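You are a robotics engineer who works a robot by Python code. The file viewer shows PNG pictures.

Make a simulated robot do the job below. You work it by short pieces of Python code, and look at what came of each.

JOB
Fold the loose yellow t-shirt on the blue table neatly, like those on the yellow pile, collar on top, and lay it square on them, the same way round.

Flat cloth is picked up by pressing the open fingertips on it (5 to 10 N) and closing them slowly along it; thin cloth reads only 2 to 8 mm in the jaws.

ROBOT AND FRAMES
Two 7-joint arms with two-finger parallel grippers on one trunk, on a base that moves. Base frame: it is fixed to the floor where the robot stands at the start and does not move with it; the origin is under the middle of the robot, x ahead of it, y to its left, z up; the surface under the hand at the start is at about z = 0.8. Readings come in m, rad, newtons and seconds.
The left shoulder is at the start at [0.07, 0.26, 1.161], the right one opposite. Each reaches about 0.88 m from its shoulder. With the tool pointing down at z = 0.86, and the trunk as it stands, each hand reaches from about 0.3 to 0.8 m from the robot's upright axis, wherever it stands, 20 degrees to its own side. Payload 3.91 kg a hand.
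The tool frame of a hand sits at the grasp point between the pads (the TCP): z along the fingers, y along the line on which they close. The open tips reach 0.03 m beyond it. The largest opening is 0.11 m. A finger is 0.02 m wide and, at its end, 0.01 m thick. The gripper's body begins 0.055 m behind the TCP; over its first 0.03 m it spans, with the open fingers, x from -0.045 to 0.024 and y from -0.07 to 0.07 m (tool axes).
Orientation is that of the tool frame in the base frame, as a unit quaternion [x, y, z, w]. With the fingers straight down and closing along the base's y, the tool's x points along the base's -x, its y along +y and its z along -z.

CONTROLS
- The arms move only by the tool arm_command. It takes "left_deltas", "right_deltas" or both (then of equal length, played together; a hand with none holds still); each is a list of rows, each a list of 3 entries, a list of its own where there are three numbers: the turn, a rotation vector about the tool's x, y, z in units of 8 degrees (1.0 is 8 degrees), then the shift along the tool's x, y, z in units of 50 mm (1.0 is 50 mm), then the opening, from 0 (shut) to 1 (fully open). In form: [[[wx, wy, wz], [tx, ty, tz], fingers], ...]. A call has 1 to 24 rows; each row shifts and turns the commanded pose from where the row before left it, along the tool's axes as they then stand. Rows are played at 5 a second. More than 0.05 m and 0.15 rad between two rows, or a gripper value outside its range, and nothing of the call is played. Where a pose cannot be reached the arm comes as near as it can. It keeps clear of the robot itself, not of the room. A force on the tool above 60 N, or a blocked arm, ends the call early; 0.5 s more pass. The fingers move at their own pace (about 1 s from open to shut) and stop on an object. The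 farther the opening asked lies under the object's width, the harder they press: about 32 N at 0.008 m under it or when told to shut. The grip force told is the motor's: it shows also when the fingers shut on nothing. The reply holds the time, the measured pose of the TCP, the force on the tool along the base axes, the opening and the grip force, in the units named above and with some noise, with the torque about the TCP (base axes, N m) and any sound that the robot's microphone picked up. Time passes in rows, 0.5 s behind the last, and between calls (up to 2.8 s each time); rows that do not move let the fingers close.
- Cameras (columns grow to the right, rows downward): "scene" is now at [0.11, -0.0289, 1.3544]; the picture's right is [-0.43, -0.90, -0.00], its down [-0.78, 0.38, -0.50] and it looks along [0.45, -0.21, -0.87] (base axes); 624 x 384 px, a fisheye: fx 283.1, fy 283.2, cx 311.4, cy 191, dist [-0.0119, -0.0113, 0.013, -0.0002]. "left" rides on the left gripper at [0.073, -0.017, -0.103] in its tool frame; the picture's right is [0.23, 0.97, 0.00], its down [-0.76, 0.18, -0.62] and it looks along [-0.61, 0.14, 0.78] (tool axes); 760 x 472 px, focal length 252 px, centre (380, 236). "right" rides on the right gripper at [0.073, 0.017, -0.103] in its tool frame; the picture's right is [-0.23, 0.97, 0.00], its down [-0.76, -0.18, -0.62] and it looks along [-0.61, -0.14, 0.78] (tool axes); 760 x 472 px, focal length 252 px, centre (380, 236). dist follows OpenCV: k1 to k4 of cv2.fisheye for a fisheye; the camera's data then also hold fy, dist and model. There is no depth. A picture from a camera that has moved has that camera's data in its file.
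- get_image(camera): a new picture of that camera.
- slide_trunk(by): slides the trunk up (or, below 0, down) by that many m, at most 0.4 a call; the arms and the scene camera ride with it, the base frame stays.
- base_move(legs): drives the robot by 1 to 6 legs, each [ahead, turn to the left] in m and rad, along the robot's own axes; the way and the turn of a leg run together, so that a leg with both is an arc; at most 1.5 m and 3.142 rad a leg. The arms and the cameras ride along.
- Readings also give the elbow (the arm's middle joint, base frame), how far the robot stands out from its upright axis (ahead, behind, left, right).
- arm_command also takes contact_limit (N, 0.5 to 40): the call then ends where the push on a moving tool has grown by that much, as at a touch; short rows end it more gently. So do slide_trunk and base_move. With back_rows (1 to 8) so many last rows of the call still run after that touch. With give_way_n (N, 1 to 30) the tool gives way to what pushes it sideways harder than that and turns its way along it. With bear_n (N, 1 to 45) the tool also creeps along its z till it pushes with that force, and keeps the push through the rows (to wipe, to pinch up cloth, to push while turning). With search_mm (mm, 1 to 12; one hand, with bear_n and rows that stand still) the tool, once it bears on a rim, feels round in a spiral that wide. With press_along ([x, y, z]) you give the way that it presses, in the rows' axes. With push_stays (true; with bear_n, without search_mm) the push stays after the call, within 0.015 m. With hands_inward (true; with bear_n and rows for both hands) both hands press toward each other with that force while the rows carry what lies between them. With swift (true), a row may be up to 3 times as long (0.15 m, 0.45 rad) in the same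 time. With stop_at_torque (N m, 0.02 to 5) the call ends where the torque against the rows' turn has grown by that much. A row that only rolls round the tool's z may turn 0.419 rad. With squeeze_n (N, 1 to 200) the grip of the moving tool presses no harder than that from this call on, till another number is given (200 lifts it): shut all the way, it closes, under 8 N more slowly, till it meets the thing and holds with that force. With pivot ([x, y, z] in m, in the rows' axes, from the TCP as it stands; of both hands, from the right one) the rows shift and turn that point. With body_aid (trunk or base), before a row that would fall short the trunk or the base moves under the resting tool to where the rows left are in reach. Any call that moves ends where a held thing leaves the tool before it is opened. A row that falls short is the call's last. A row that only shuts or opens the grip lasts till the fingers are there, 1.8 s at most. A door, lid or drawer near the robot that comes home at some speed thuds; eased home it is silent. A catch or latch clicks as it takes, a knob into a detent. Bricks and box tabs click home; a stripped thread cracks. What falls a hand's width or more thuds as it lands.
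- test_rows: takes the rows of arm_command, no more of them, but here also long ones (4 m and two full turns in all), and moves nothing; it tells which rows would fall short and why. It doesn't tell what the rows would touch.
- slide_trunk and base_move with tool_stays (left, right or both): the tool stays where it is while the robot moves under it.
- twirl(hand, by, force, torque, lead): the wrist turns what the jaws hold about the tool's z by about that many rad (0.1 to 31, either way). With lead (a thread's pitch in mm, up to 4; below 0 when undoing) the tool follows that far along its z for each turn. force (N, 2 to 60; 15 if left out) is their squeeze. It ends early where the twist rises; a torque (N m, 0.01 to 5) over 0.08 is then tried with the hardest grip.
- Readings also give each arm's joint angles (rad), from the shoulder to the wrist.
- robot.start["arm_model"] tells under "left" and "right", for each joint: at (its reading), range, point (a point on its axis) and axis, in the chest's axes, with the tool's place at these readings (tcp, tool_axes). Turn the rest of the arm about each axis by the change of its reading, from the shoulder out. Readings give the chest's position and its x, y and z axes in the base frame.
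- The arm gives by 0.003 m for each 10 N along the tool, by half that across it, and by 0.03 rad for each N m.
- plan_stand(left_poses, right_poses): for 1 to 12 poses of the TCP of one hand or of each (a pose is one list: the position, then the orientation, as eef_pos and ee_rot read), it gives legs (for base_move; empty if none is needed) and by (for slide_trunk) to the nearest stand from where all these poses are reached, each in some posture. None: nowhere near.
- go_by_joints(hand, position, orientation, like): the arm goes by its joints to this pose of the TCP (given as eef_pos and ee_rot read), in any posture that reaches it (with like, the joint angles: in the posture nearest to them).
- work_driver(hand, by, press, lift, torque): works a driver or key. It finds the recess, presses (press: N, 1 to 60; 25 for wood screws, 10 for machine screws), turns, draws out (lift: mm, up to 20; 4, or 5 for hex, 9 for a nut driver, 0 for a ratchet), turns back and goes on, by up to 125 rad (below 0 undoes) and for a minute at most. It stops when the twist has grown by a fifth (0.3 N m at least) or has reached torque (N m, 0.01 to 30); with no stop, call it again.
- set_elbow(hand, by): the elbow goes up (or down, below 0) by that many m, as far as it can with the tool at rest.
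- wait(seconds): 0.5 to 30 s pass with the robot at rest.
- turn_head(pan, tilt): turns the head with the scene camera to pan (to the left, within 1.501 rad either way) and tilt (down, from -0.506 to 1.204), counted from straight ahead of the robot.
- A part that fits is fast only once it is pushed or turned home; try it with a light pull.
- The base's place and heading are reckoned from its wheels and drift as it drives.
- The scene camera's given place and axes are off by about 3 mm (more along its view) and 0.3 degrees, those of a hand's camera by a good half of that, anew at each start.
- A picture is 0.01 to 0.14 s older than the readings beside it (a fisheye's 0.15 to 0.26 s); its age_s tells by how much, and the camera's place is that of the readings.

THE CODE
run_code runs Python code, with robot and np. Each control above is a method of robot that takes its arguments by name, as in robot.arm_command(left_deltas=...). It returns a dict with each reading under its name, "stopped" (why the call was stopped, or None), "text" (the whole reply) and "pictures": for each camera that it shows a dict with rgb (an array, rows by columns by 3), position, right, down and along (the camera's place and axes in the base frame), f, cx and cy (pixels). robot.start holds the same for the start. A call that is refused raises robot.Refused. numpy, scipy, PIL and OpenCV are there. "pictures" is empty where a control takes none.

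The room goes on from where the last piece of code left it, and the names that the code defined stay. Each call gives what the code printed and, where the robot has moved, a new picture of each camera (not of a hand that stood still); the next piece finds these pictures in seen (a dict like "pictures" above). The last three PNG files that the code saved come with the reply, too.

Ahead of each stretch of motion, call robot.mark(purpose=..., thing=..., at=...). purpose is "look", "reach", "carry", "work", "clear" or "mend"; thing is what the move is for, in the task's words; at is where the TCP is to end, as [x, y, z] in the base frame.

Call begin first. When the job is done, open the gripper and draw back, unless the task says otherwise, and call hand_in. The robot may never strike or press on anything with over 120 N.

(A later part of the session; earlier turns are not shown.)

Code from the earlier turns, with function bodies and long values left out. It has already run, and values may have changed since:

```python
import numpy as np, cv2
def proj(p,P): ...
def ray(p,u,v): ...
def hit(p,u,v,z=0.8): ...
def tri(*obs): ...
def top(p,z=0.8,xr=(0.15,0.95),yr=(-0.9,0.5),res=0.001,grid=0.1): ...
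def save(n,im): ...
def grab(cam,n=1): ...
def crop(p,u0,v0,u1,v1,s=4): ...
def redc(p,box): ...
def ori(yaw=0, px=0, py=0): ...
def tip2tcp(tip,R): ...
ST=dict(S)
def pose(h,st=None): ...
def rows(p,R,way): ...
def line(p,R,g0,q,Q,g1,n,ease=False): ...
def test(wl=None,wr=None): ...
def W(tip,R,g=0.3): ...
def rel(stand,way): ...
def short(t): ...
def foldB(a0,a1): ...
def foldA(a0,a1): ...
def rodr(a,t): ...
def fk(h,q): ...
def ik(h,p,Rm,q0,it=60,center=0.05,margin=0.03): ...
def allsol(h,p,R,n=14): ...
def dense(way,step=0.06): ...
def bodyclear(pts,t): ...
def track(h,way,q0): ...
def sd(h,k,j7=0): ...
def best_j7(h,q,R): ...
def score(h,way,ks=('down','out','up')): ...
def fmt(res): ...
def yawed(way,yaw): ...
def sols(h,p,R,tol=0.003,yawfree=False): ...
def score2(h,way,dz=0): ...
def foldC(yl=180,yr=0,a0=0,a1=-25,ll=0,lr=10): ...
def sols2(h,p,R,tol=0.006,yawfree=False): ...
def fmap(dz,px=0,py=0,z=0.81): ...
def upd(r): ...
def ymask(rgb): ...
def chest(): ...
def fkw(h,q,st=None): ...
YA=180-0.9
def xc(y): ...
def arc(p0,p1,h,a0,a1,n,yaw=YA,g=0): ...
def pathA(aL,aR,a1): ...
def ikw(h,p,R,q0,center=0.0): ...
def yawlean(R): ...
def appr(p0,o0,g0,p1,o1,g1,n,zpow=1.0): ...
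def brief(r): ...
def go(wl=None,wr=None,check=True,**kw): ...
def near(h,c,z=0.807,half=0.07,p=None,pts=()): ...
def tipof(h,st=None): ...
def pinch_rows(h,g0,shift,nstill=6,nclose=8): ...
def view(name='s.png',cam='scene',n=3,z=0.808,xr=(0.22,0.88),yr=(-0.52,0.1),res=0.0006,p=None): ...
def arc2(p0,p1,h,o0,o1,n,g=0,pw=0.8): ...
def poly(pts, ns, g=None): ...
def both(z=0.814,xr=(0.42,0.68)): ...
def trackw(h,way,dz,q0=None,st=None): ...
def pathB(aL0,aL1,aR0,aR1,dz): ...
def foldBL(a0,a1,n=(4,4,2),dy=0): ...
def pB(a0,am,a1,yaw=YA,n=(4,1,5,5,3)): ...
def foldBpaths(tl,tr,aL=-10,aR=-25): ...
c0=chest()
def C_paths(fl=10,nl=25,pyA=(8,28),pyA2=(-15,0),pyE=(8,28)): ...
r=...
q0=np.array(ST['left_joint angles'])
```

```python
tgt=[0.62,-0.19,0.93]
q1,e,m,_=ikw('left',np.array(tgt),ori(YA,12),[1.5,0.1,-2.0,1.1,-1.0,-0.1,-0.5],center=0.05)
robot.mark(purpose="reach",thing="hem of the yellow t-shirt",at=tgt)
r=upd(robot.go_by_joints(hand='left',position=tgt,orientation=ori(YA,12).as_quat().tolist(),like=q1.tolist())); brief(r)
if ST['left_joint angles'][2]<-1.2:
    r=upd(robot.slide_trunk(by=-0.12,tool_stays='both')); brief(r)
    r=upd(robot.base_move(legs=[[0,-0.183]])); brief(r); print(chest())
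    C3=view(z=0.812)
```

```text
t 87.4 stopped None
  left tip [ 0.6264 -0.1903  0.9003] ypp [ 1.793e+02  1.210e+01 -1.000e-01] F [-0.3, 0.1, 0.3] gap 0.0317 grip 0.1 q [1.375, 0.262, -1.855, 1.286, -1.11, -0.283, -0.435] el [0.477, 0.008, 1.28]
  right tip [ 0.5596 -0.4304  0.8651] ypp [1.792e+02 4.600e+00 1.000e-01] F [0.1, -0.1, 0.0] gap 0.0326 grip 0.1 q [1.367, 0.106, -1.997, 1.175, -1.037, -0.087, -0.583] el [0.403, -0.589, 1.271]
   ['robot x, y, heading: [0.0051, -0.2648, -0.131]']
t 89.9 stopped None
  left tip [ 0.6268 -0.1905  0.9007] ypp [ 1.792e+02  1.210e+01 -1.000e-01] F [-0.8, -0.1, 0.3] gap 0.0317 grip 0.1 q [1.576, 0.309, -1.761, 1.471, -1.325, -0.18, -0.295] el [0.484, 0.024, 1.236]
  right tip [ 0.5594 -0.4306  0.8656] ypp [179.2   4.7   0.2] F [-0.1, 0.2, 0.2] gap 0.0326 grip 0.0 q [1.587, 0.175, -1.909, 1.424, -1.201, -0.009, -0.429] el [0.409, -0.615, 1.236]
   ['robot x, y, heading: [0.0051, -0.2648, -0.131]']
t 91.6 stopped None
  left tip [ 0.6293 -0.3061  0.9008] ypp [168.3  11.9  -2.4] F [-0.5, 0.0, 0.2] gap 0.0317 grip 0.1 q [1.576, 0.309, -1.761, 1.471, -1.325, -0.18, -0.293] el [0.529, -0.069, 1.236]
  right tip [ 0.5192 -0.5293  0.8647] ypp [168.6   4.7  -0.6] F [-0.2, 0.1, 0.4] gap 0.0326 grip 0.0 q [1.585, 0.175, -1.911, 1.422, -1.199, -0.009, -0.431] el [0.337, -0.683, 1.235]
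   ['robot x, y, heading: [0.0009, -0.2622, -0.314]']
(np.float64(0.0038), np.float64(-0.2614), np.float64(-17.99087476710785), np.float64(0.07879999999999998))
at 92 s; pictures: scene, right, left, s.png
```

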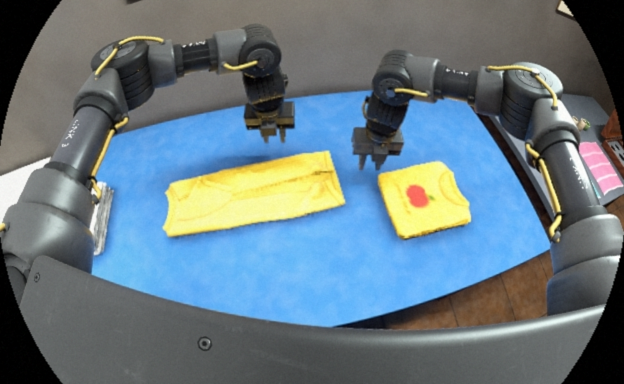

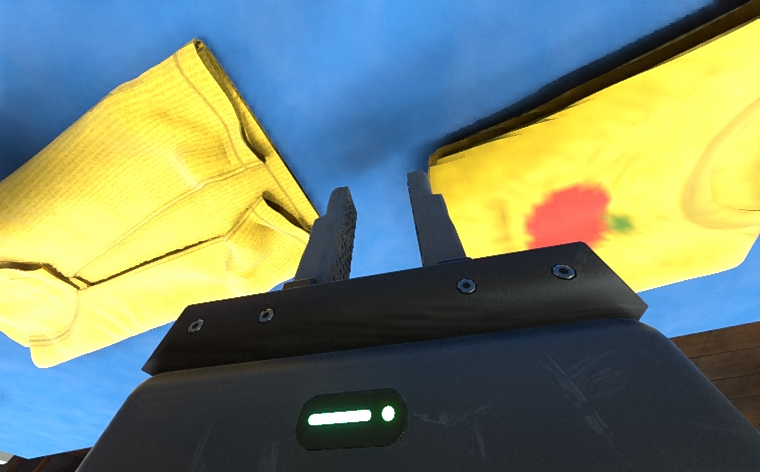

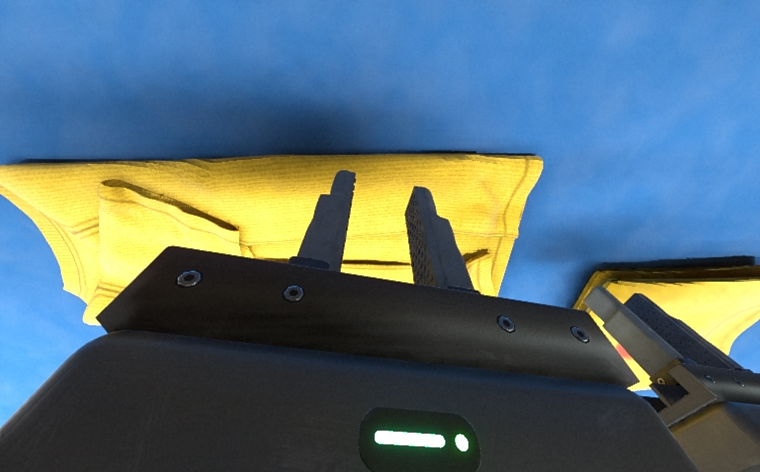

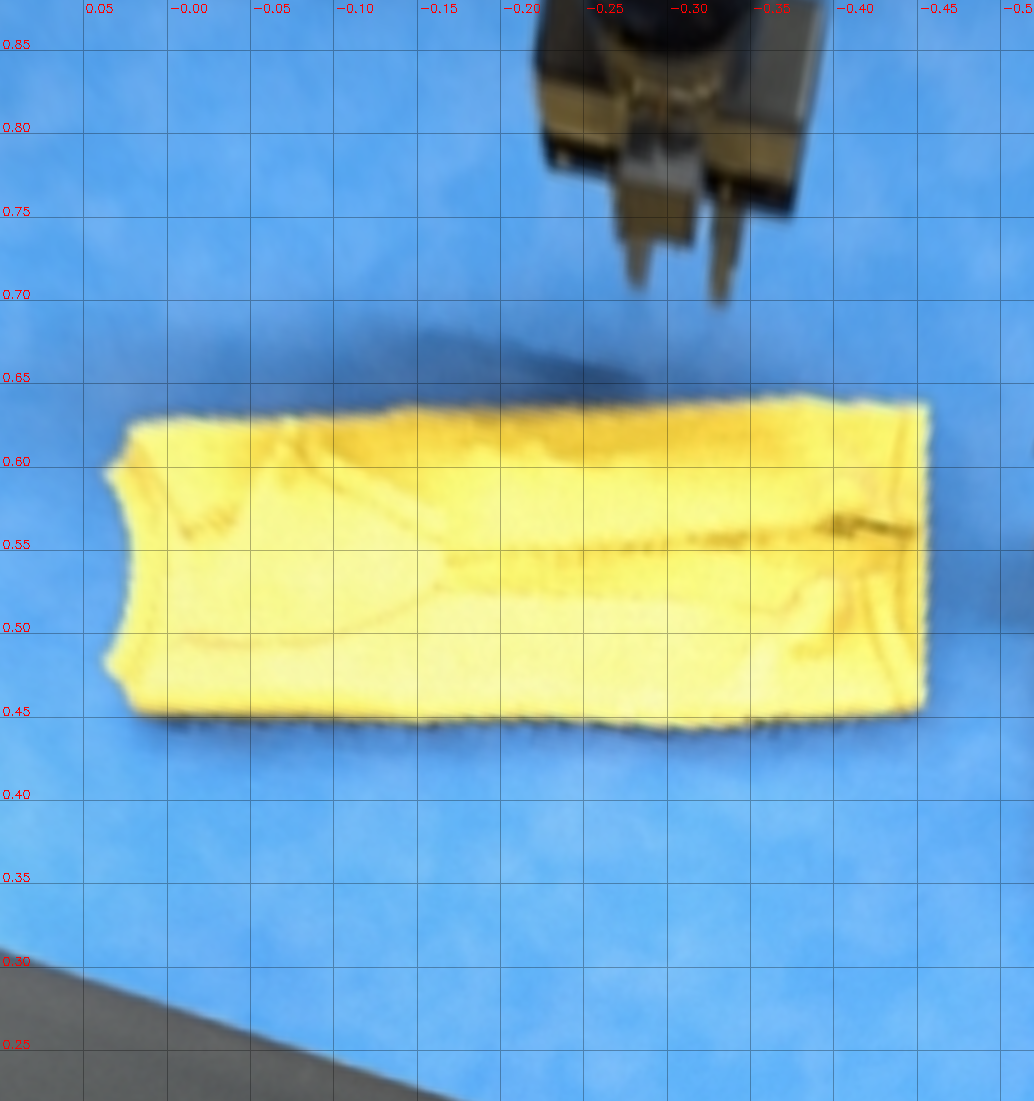

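```python
YB=180.0
def yl(h):
    o=yawlean(pose(h)[1]); return (o[0]%360,o[1],o[2])
def apprC(fl,nl,xf,xn):
    wl=poly([(tipof('left'),yl('left'),.3),([xf+0.003,-0.39,0.875],(YB,fl,0),.32),([xf,-0.42,0.84],(YB,fl,0),.32)],[6,3])
    wr=poly([(tipof('right'),yl('right'),.3),([xn-0.003,-0.46,0.862],(YB,nl,0),.32),([xn,-0.42,0.84],(YB,nl,0),.32)],[6,3])
    return wl,wr
def halfC(tl,tr,fl,nl,pl=-5,pr=22,n=(2,10)):
    tl=np.array(tl);tr=np.array(tr)
    wl=poly([(tl,(YB,fl,0),0),(tl+[0,0.018,0.03],(YB,fl,0),0),([tl[0]-0.002,-0.228,0.982],(YB,fl,pl),0)],n)
    wr=poly([(tr,(YB,nl,0),0),(tr+[0,0.018,0.03],(YB,nl,0),0),([tr[0]-0.002,-0.228,0.982],(YB,nl,pr),0)],n)
    return wl,wr
for fl,nl,xf,xn in [(8,27,0.613,0.488),(5,30,0.615,0.485),(5,33,0.62,0.48)]:
    al,ar=apprC(fl,nl,xf,xn); hl,hr=halfC([xf,-0.41,0.808],[xn,-0.41,0.808],fl,nl)
    t=test(al+[W([xf,-0.42,0.808],ori(YB,fl))]+hl,ar+[W([xn,-0.42,0.808],ori(YB,nl))]+hr); print(fl,nl,short(t))
    if 'every row' in t: break
if 'every row' in t:
    robot.mark(purpose="reach",thing="hem corners of the yellow t-shirt",at=al[-1][0].tolist())
    r=go(al,ar)
    Lp=grab('left',2); Rp=grab('right',2)
    ss=(-0.0275,-0.0175,0.0175,0.0275)
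    a=near('left',(0.60,-0.42),z=0.811,p=Lp,pts=[(xf-0.005,-0.42+s) for s in ss]); b=near('right',(0.49,-0.42),z=0.811,p=Rp,pts=[(xn-0.008,-0.42+s) for s in ss])
    save('a.png',np.hstack([a[:560,:560],b[:560,:560]]))
```

```text
8 27 every row is in reach
t 94.5 stopped None
  left tip [ 0.6127 -0.4204  0.8398] ypp [179.9   8.    0.3] F [-0.4, 0.2, 0.2] gap 0.0346 grip 0.1 q [1.525, -0.108, -2.0, 0.934, -1.18, 0.072, -0.162] el [0.483, -0.217, 1.21]
  right tip [ 0.4878 -0.4214  0.84  ] ypp [179.7  26.9  -0.3] F [-0.3, -0.1, 0.2] gap 0.0358 grip 0.0 q [1.497, 0.052, -1.96, 1.806, -1.127, -0.627, -0.173] el [0.351, -0.64, 1.2]
   ["left joints allow a turn about the tool's z of: [3.142, -3.491]", "right joints allow a turn about the tool's z of: [3.316, -3.142]", 'robot x, y, heading: [0.0009, -0.2622, -0.314]']
at 95 s; pictures: scene, right, left, a.png
```

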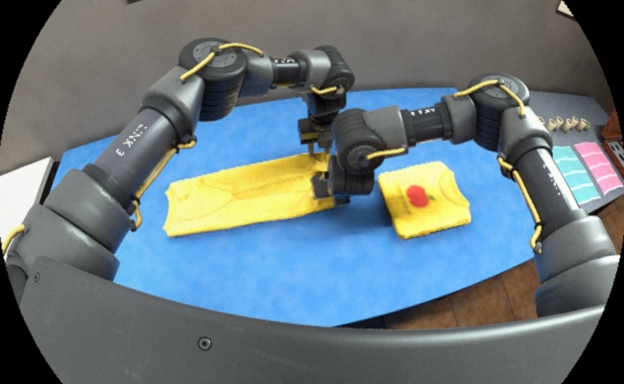

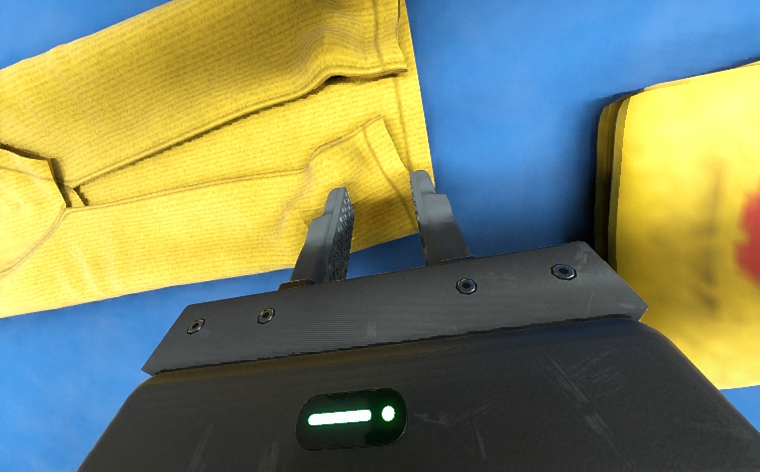

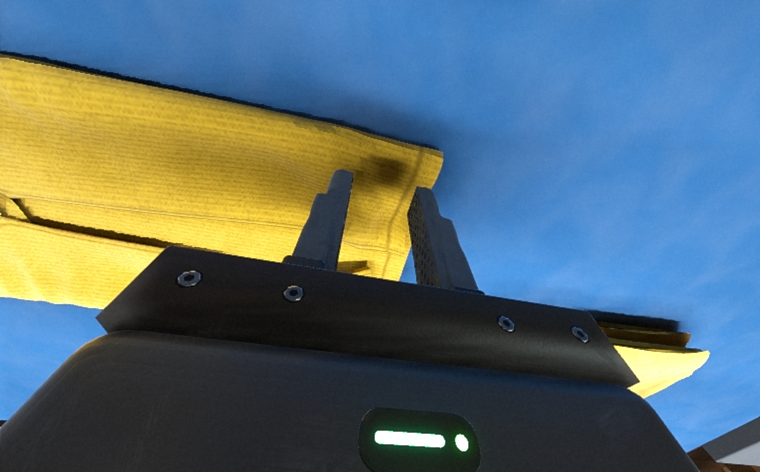

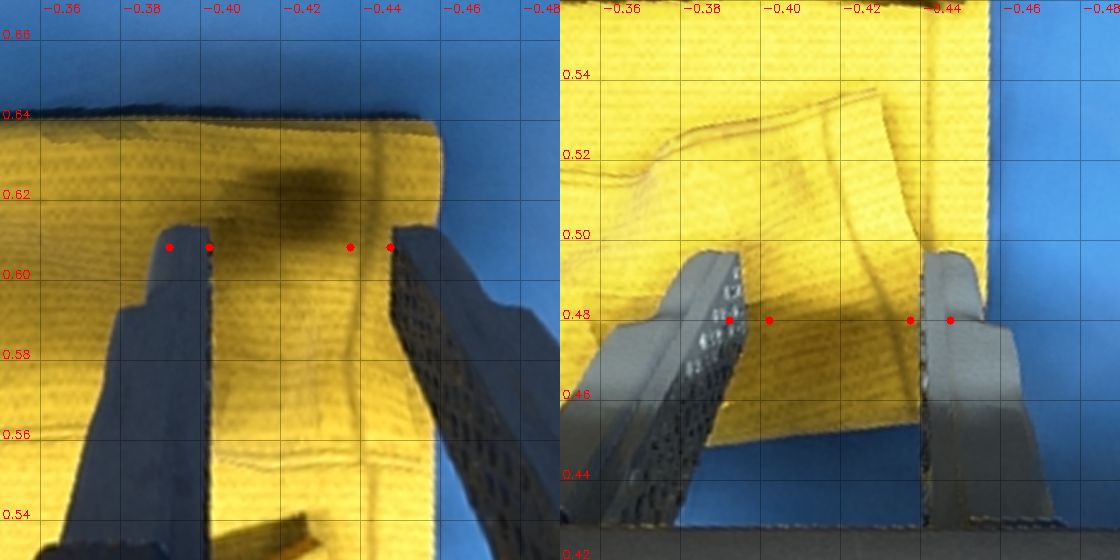

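```python
RL,RR=ori(YB,8),ori(YB,27)
dl=line(*pose('left'),0.32,tip2tcp([0.614,-0.419,0.817],RL),RL,0.32,3); dr=line(*pose('right'),0.32,tip2tcp([0.481,-0.418,0.818],RR),RR,0.32,3)
robot.mark(purpose="reach",thing="hem corners of the yellow t-shirt",at=tip2tcp([0.615,-0.408,0.806],RL).tolist())
r=go(dl,dr)
if r:
    r=go(pinch_rows('left',0.32,[0,0.013,0],nstill=7),pinch_rows('right',0.32,[0,0.013,0],nstill=7),check=False,bear_n=7,squeeze_n=20)
    C3=view(z=0.812)
```

```text
t 96.1 stopped None
  left tip [ 0.6142 -0.4195  0.8176] ypp [180.    7.9  -0.2] F [-0.4, 0.3, 0.4] gap 0.0346 grip 0.0 q [1.485, -0.112, -2.018, 0.894, -1.141, 0.063, -0.185] el [0.481, -0.218, 1.194]
  right tip [ 0.4809 -0.4184  0.8181] ypp [-179.8   27.     0.4] F [-0.2, 0.3, 0.2] gap 0.0348 grip 0.1 q [1.449, 0.056, -1.983, 1.792, -1.084, -0.67, -0.211] el [0.348, -0.64, 1.181]
   ["left joints allow a turn about the tool's z of: [3.142, -3.665]", "right joints allow a turn about the tool's z of: [3.316, -2.967]", 'robot x, y, heading: [0.0009, -0.2622, -0.314]']
t 100.2 stopped None
  left tip [ 0.6154 -0.4086  0.8055] ypp [-179.9    8.3   -0.5] F [-0.5, -1.8, 6.5] gap 0.0031 grip 20.4 q [1.464, -0.079, -2.018, 0.927, -1.117, 0.03, -0.185] el [0.486, -0.207, 1.187]
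  right tip [ 0.4871 -0.4064  0.8084] ypp [-1.799e+02  2.740e+01 -1.000e-01] F [-0.2, -2.1, 7.5] gap 0.0022 grip 19.5 q [1.422, 0.017, -1.986, 1.731, -1.073, -0.679, -0.232] el [0.35, -0.626, 1.172]
   ["left joints allow a turn about the tool's z of: [3.142, -5.76]", "right joints allow a turn about the tool's z of: [3.491, -2.967]", 'robot x, y, heading: [0.0009, -0.2622, -0.314]']
at 100 s; pictures: scene, right, left, s.png
```

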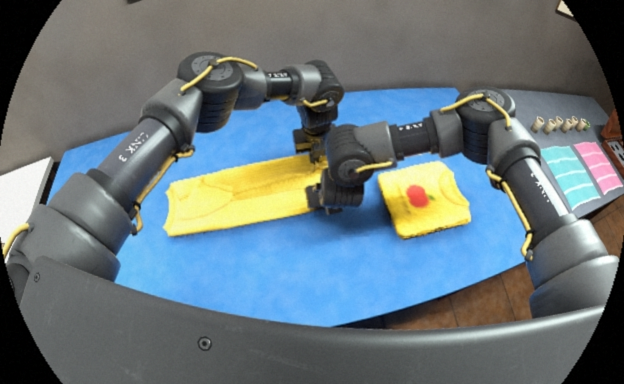

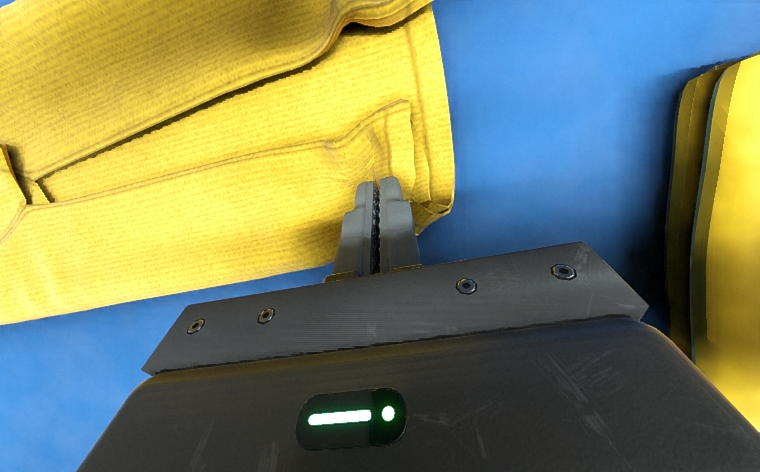

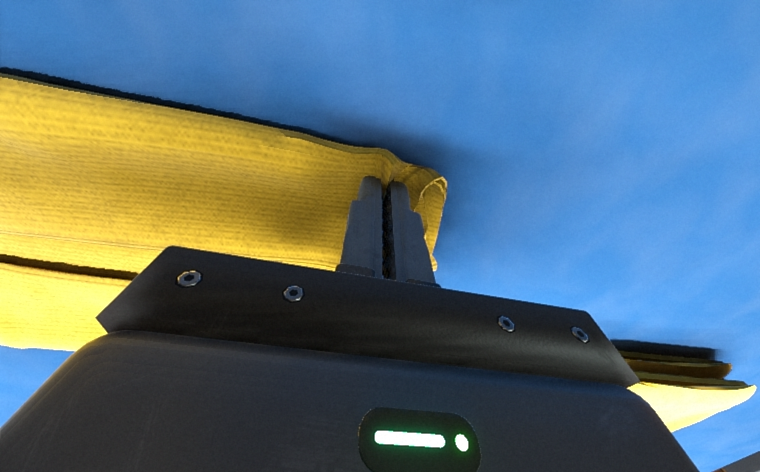

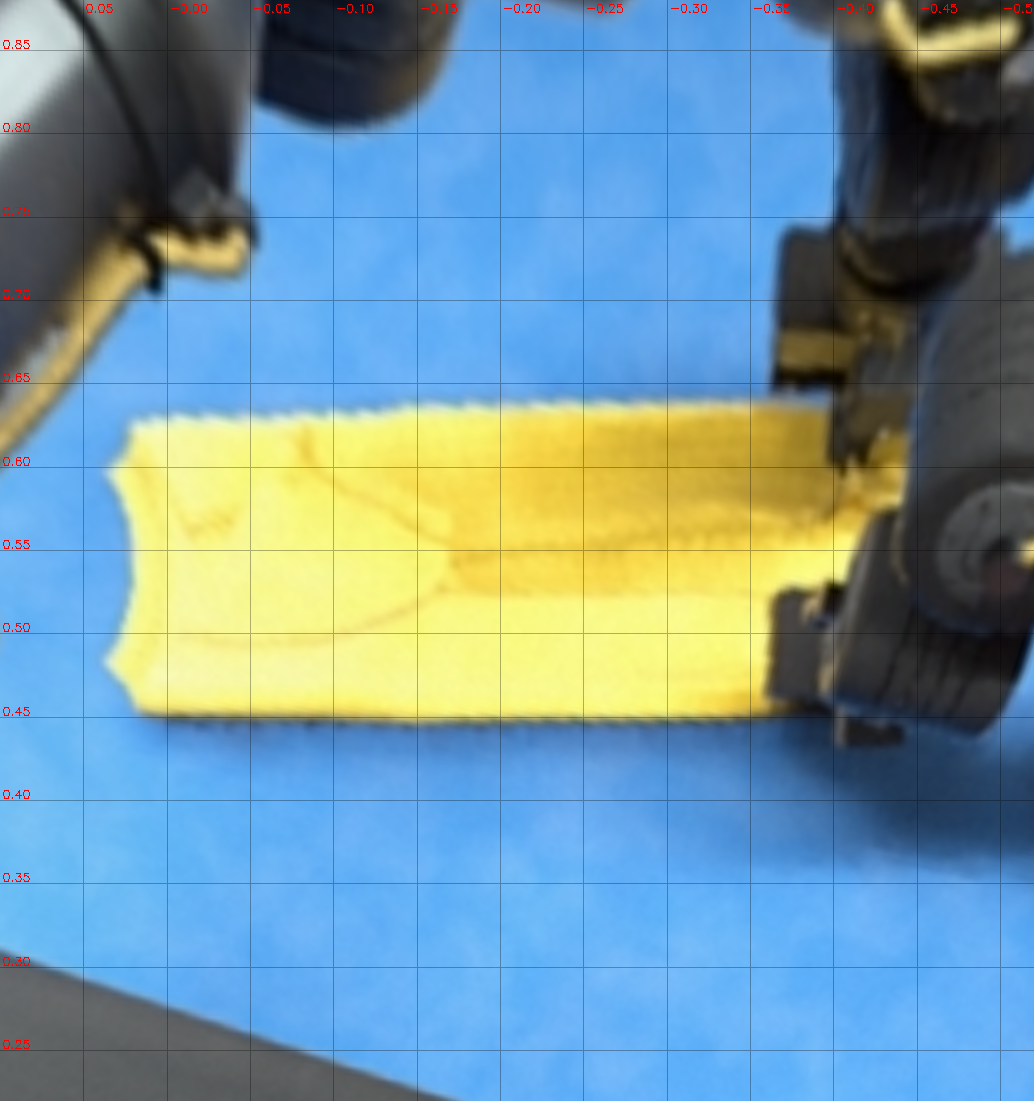

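```python
hl,hr=halfC(tipof('left'),tipof('right'),8,27,n=(2,12))
robot.mark(purpose="work",thing="fold the yellow t-shirt in half",at=hl[-1][0].tolist())
r=go(hl[:6],hr[:6])
C3=grab('scene',2); save('a.png',crop(C3,220,110,400,250,6))
```

```text
t 101.9 stopped None
  left tip [ 0.6162 -0.3341  0.8817] ypp [-180.     8.    -1.4] F [-0.3, -0.2, 0.2] gap 0.0031 grip 19.7 q [1.613, 0.199, -1.908, 1.372, -1.223, -0.035, -0.07] el [0.523, -0.11, 1.245]
  right tip [ 0.4872 -0.3341  0.8839] ypp [-180.    26.5    7.7] F [-0.4, 0.1, 0.5] gap 0.0022 grip 19.3 q [1.517, -0.058, -1.822, 1.792, -1.175, -0.564, -0.068] el [0.362, -0.599, 1.211]
   ["left joints allow a turn about the tool's z of: [3.142, -3.142]", "right joints allow a turn about the tool's z of: [3.142, -3.142]", 'robot x, y, heading: [0.0009, -0.2622, -0.314]']
at 102 s; pictures: scene, right, left, a.png
```

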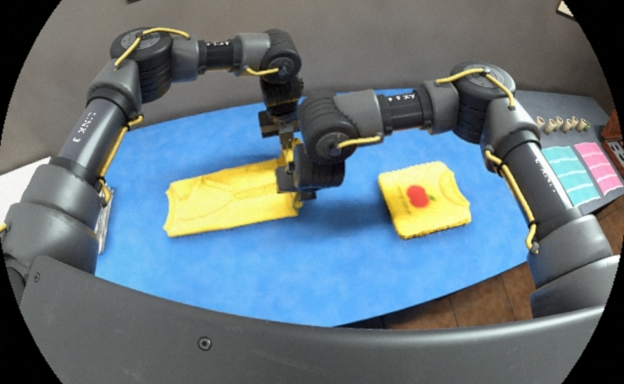

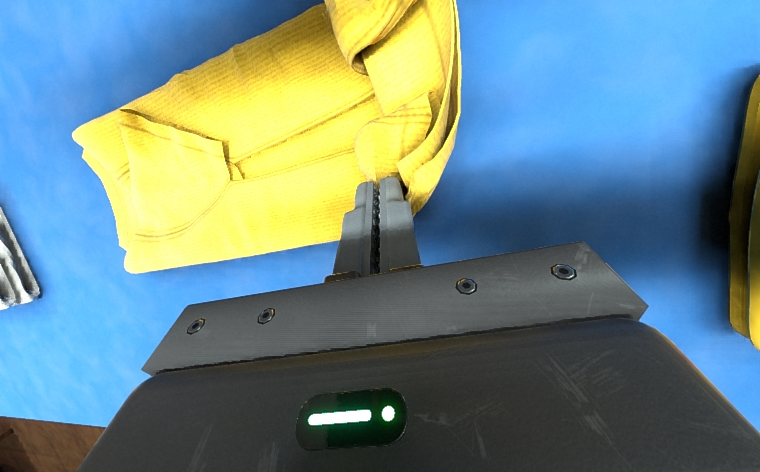

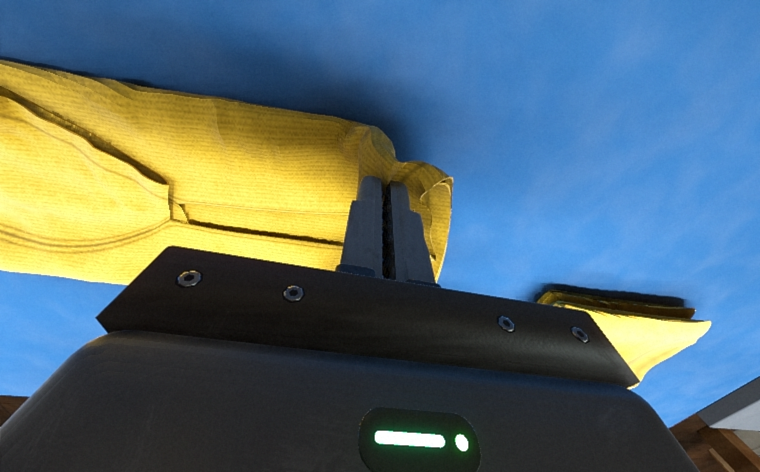

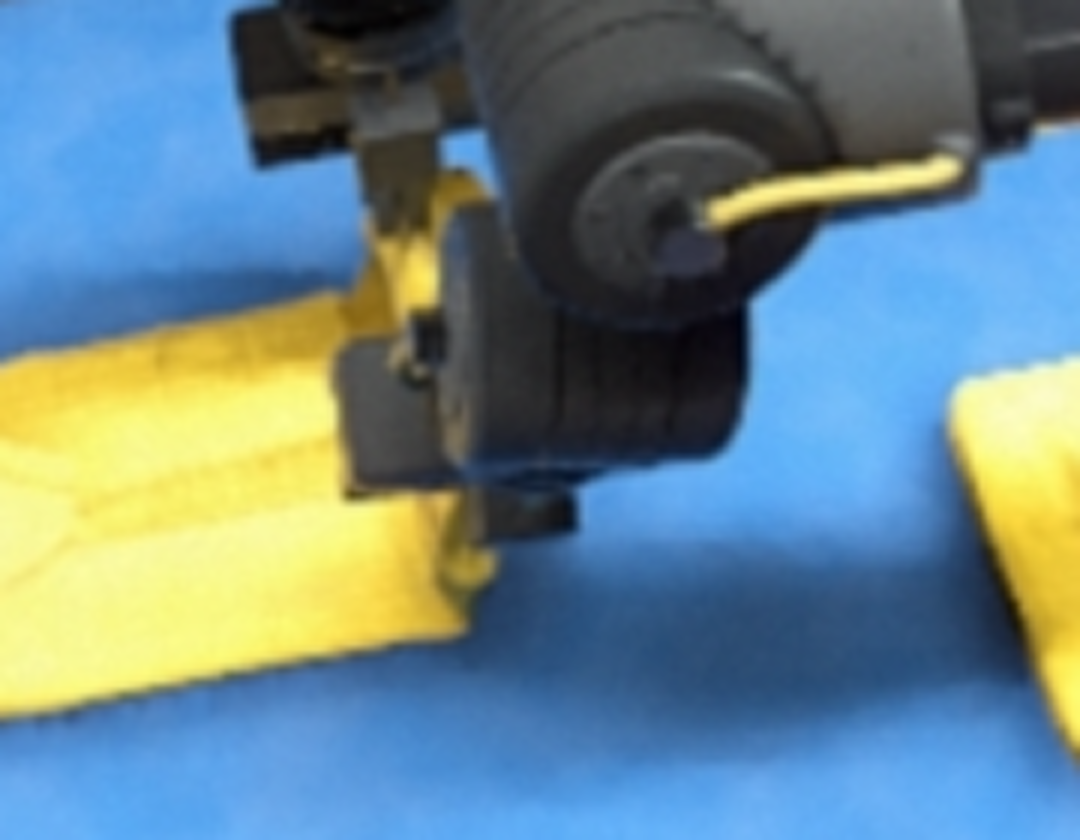

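```python
r=go(hl[6:],hr[6:])
if r and not r['stopped']:
    r=upd(robot.base_move(legs=[[0,0.42]],tool_stays='both')); brief(r); print(chest())
    C3=view(z=0.812)
```

```text
t 104.5 stopped None
  left tip [ 0.6135 -0.2282  0.9818] ypp [-180.     7.6   -5.1] F [-0.4, -0.2, 0.1] gap 0.0031 grip 20.1 q [1.84, 0.536, -1.902, 1.758, -1.248, 0.063, -0.031] el [0.517, 0.021, 1.321]
  right tip [ 0.4848 -0.2276  0.9818] ypp [-179.9   27.2   22. ] F [-0.1, -0.2, 0.2] gap 0.0022 grip 19.4 q [1.599, -0.155, -1.618, 1.792, -1.162, -0.483, 0.068] el [0.367, -0.561, 1.249]
   ["left joints allow a turn about the tool's z of: [3.142, -2.967]", "right joints allow a turn about the tool's z of: [2.967, -3.316]", 'robot x, y, heading: [0.0009, -0.2622, -0.314]']
t 108.8 stopped None
  left tip [ 0.6135 -0.2266  0.9811] ypp [-179.6    7.7   -5. ] F [-0.1, -0.2, 0.2] gap 0.0031 grip 19.9 q [1.796, -0.106, -1.92, 1.134, -1.185, 0.272, -0.377] el [0.416, -0.025, 1.312]
  right tip [ 0.4846 -0.2261  0.9815] ypp [-179.3   27.1   22.2] F [-0.2, -0.2, 0.0] gap 0.0022 grip 19.8 q [1.669, 0.197, -1.693, 2.217, -1.375, -0.583, 0.618] el [0.479, -0.516, 1.272]
   ['robot x, y, heading: [-0.0003, -0.2613, 0.108]']
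(np.float64(0.0036), np.float64(-0.2622), np.float64(6.18794418741289), np.float64(0.07810000000000006))
at 109 s; pictures: scene, right, left, s.png
```

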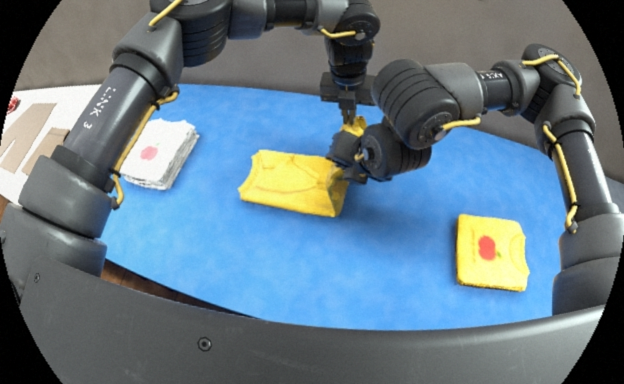

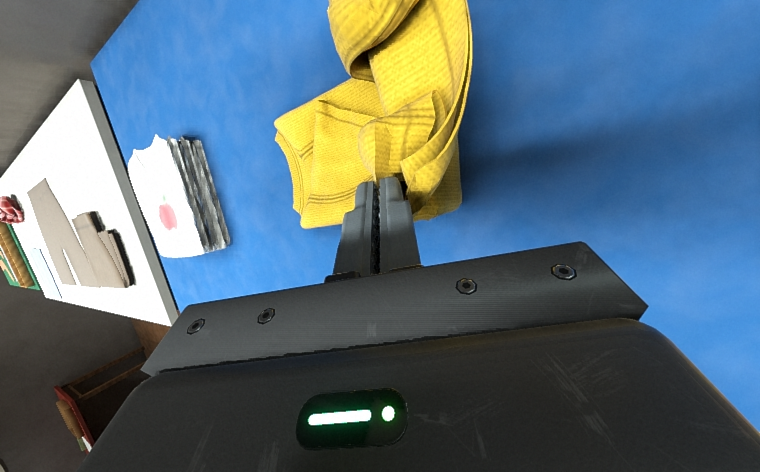

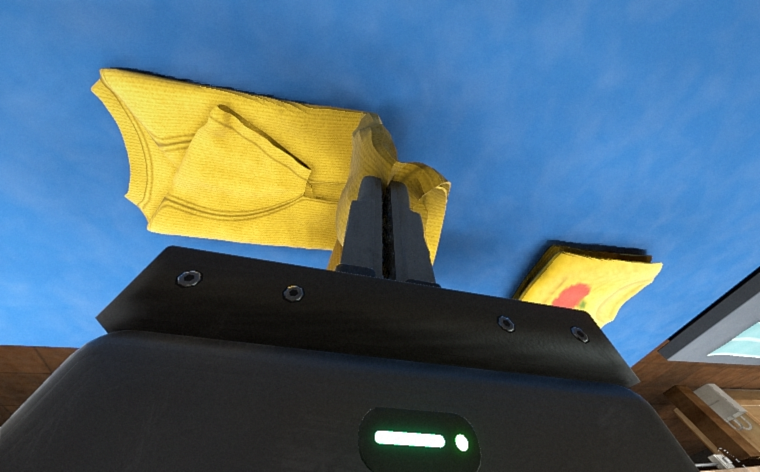

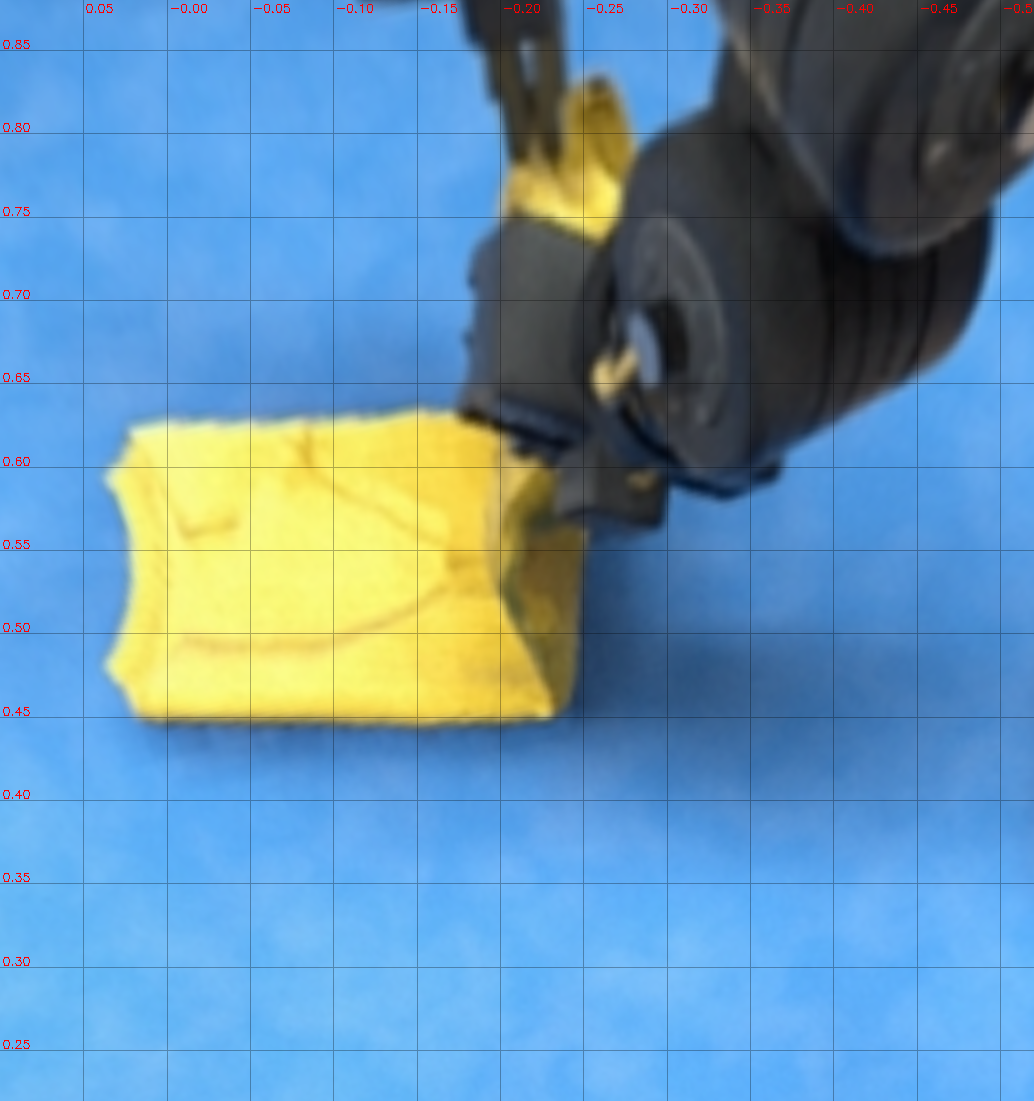

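```python
def secondC(pr):
    wl=poly([(tipof('left'),yl('left'),0),([0.611,-0.17,0.958],(YB,8,-3),0),([0.609,-0.042,0.842],(YB,8,3),0)],[4,11])
    wr=poly([(tipof('right'),yl('right'),0),([0.482,-0.17,0.958],(YB,27,22),0),([0.480,-0.042,0.842],(YB,27,pr),0)],[4,11])
    return wl,wr
for pr in [22,28,34]:
    wl,wr=secondC(pr)
    el=poly([([0.609,-0.042,0.842],(YB,8,3),0),([0.609,0.035,0.832],(YB,8,5),0.2)],[3]); er=poly([([0.48,-0.042,0.842],(YB,27,pr),0),([0.48,0.035,0.834],(YB,27,pr+10),0.2)],[3])
    t=test(wl+el,wr+er); print(pr,short(t))
    if 'every row' in t: break
robot.mark(purpose="work",thing="fold the yellow t-shirt in half",at=wl[-1][0].tolist())
r=go(wl,wr)
if r:
    Lp=grab('left',2); Rp=grab('right',2); C3=view(z=0.818)
    save('a.png',np.hstack([top(p,z=0.818,xr=(0.40,0.68),yr=(-0.27,0.07),res=0.0005,grid=0.02) for p in (Lp,Rp)]))
```

```text
22 every row is in reach
t 113.3 stopped None
  left tip [ 0.6089 -0.0414  0.8425] ypp [179.8   7.8   3.1] F [-0.3, -0.5, 0.1] gap 0.0031 grip 20.1 q [1.607, 0.188, -2.093, 1.274, -1.058, 0.035, -0.565] el [0.415, 0.089, 1.238]
  right tip [ 0.4802 -0.0426  0.8417] ypp [179.8  27.1  21.9] F [0.0, 0.1, 0.4] gap 0.0022 grip 19.7 q [1.421, -0.269, -1.925, 1.485, -1.007, -0.677, 0.295] el [0.437, -0.348, 1.175]
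   ["left joints allow a turn about the tool's z of: [2.618, -3.84]", "right joints allow a turn about the tool's z of: [4.189, -3.491]", 'robot x, y, heading: [-0.0003, -0.2613, 0.108]']
at 114 s; pictures: scene, right, left, s.png, a.png
```

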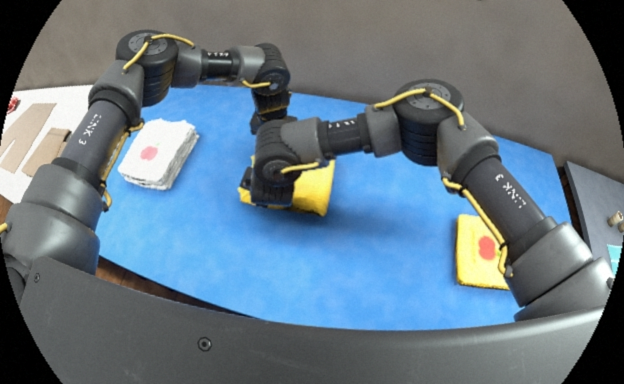

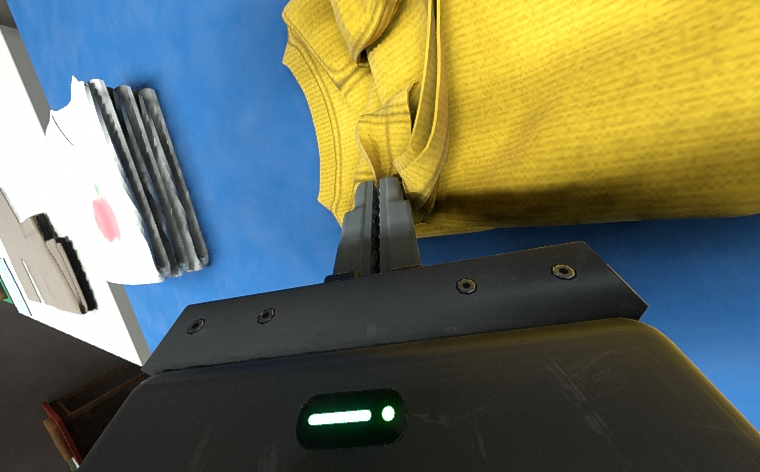

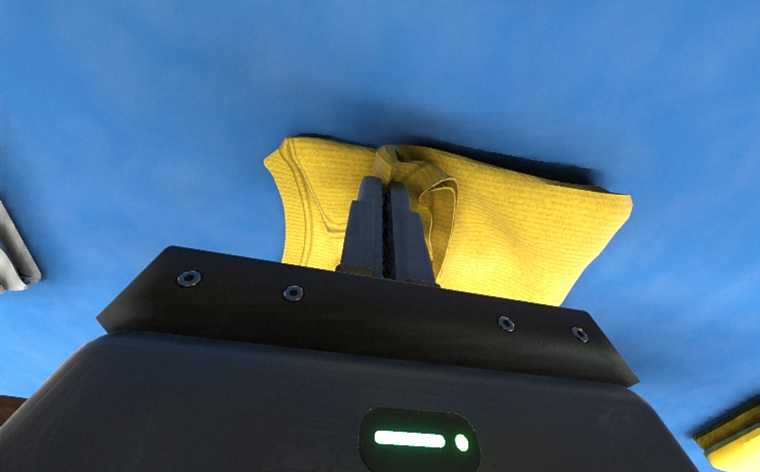

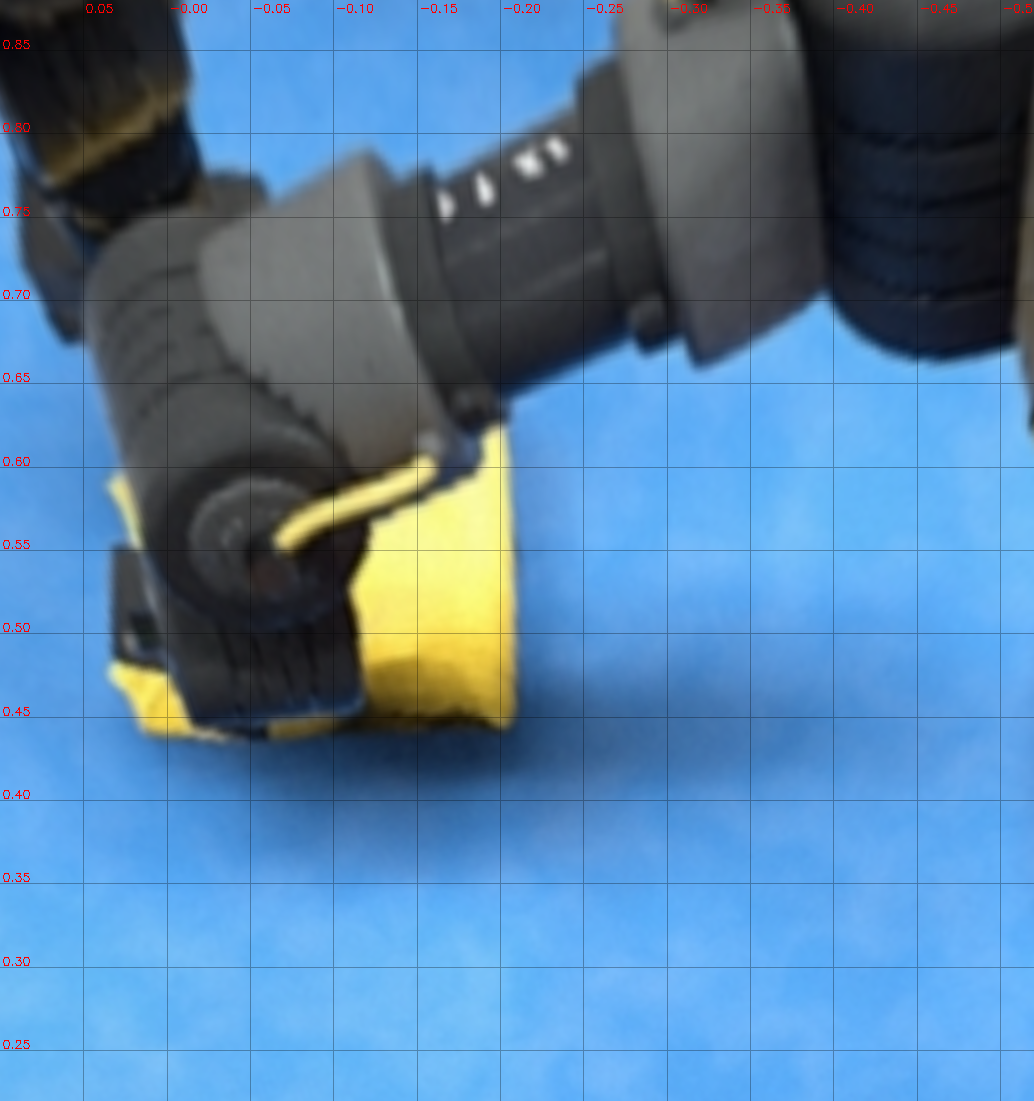

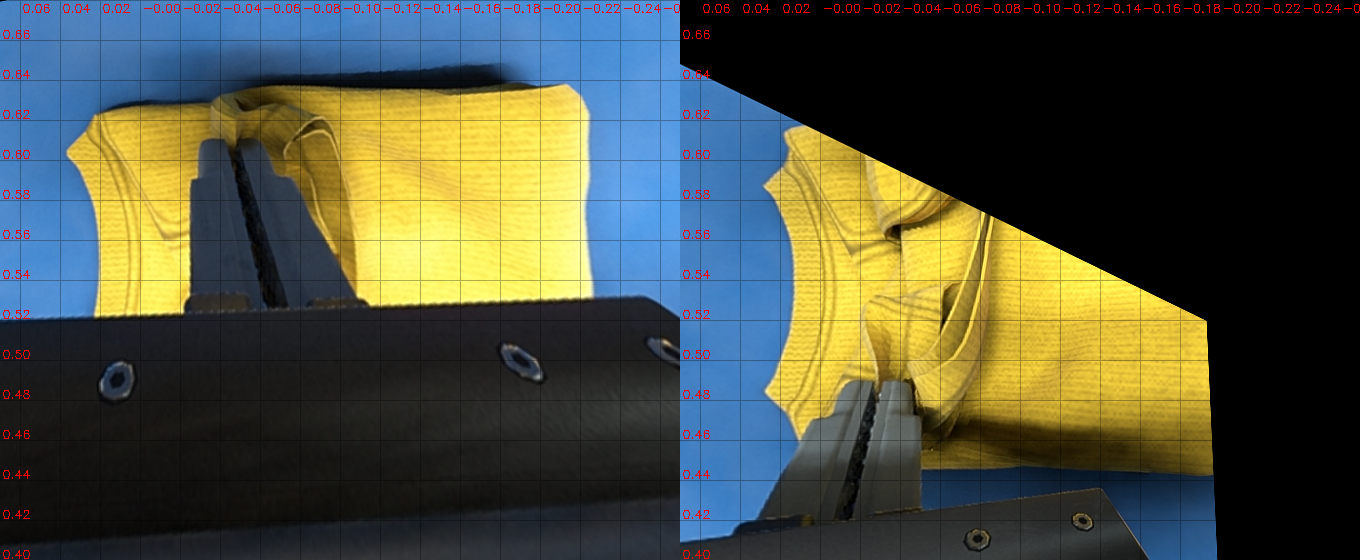

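```python
tl,tr=tipof('left'),tipof('right')
wl=poly([(tl,yl('left'),0.03),(tl+[0,0.008,-0.004],(YB,8,3),0.14),(tl+[0,0.035,-0.006],(YB,8,3),0.2),(tl+[0,0.03,0.035],(YB,8,0),0.2),([0.605,-0.075,0.895],(YB,8,0),0.2)],[2,3,3,4])
wr=poly([(tr,yl('right'),0.03),(tr+[0,0.008,-0.003],(YB,27,23),0.14),(tr+[0,0.035,-0.004],(YB,27,26),0.2),(tr+[0,0.03,0.035],(YB,27,25),0.2),([0.485,-0.075,0.895],(YB,27,15),0.2)],[2,3,3,4])
robot.mark(purpose="clear",thing="hem of the yellow t-shirt",at=wl[-1][0].tolist())
r=go(wl,wr)
if r:
    Lp=grab('left',2); Rp=grab('right',2); C3=view(z=0.82)
    save('a.png',np.hstack([top(p,z=0.82,xr=(0.40,0.68),yr=(-0.27,0.07),res=0.0005,grid=0.02) for p in (Lp,Rp)]))
```

```text
t 117.2 stopped None
  left tip [ 0.605  -0.0747  0.895 ] ypp [-1.798e+02  8.300e+00 -1.000e-01] F [-0.2, 0.1, 0.3] gap 0.0233 grip 0.0 q [1.698, 0.187, -2.037, 1.368, -1.091, 0.082, -0.469] el [0.414, 0.087, 1.273]
  right tip [ 0.4849 -0.0747  0.8946] ypp [-180.    26.7   15.1] F [-0.2, 0.4, 0.7] gap 0.0216 grip 0.1 q [1.543, -0.255, -1.829, 1.578, -1.253, -0.555, 0.41] el [0.444, -0.351, 1.221]
   ["left joints allow a turn about the tool's z of: [2.793, -3.665]", "right joints allow a turn about the tool's z of: [2.618, -3.665]", 'robot x, y, heading: [-0.0003, -0.2613, 0.108]']
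at 117 s; pictures: scene, right, left, s.png, a.png
```

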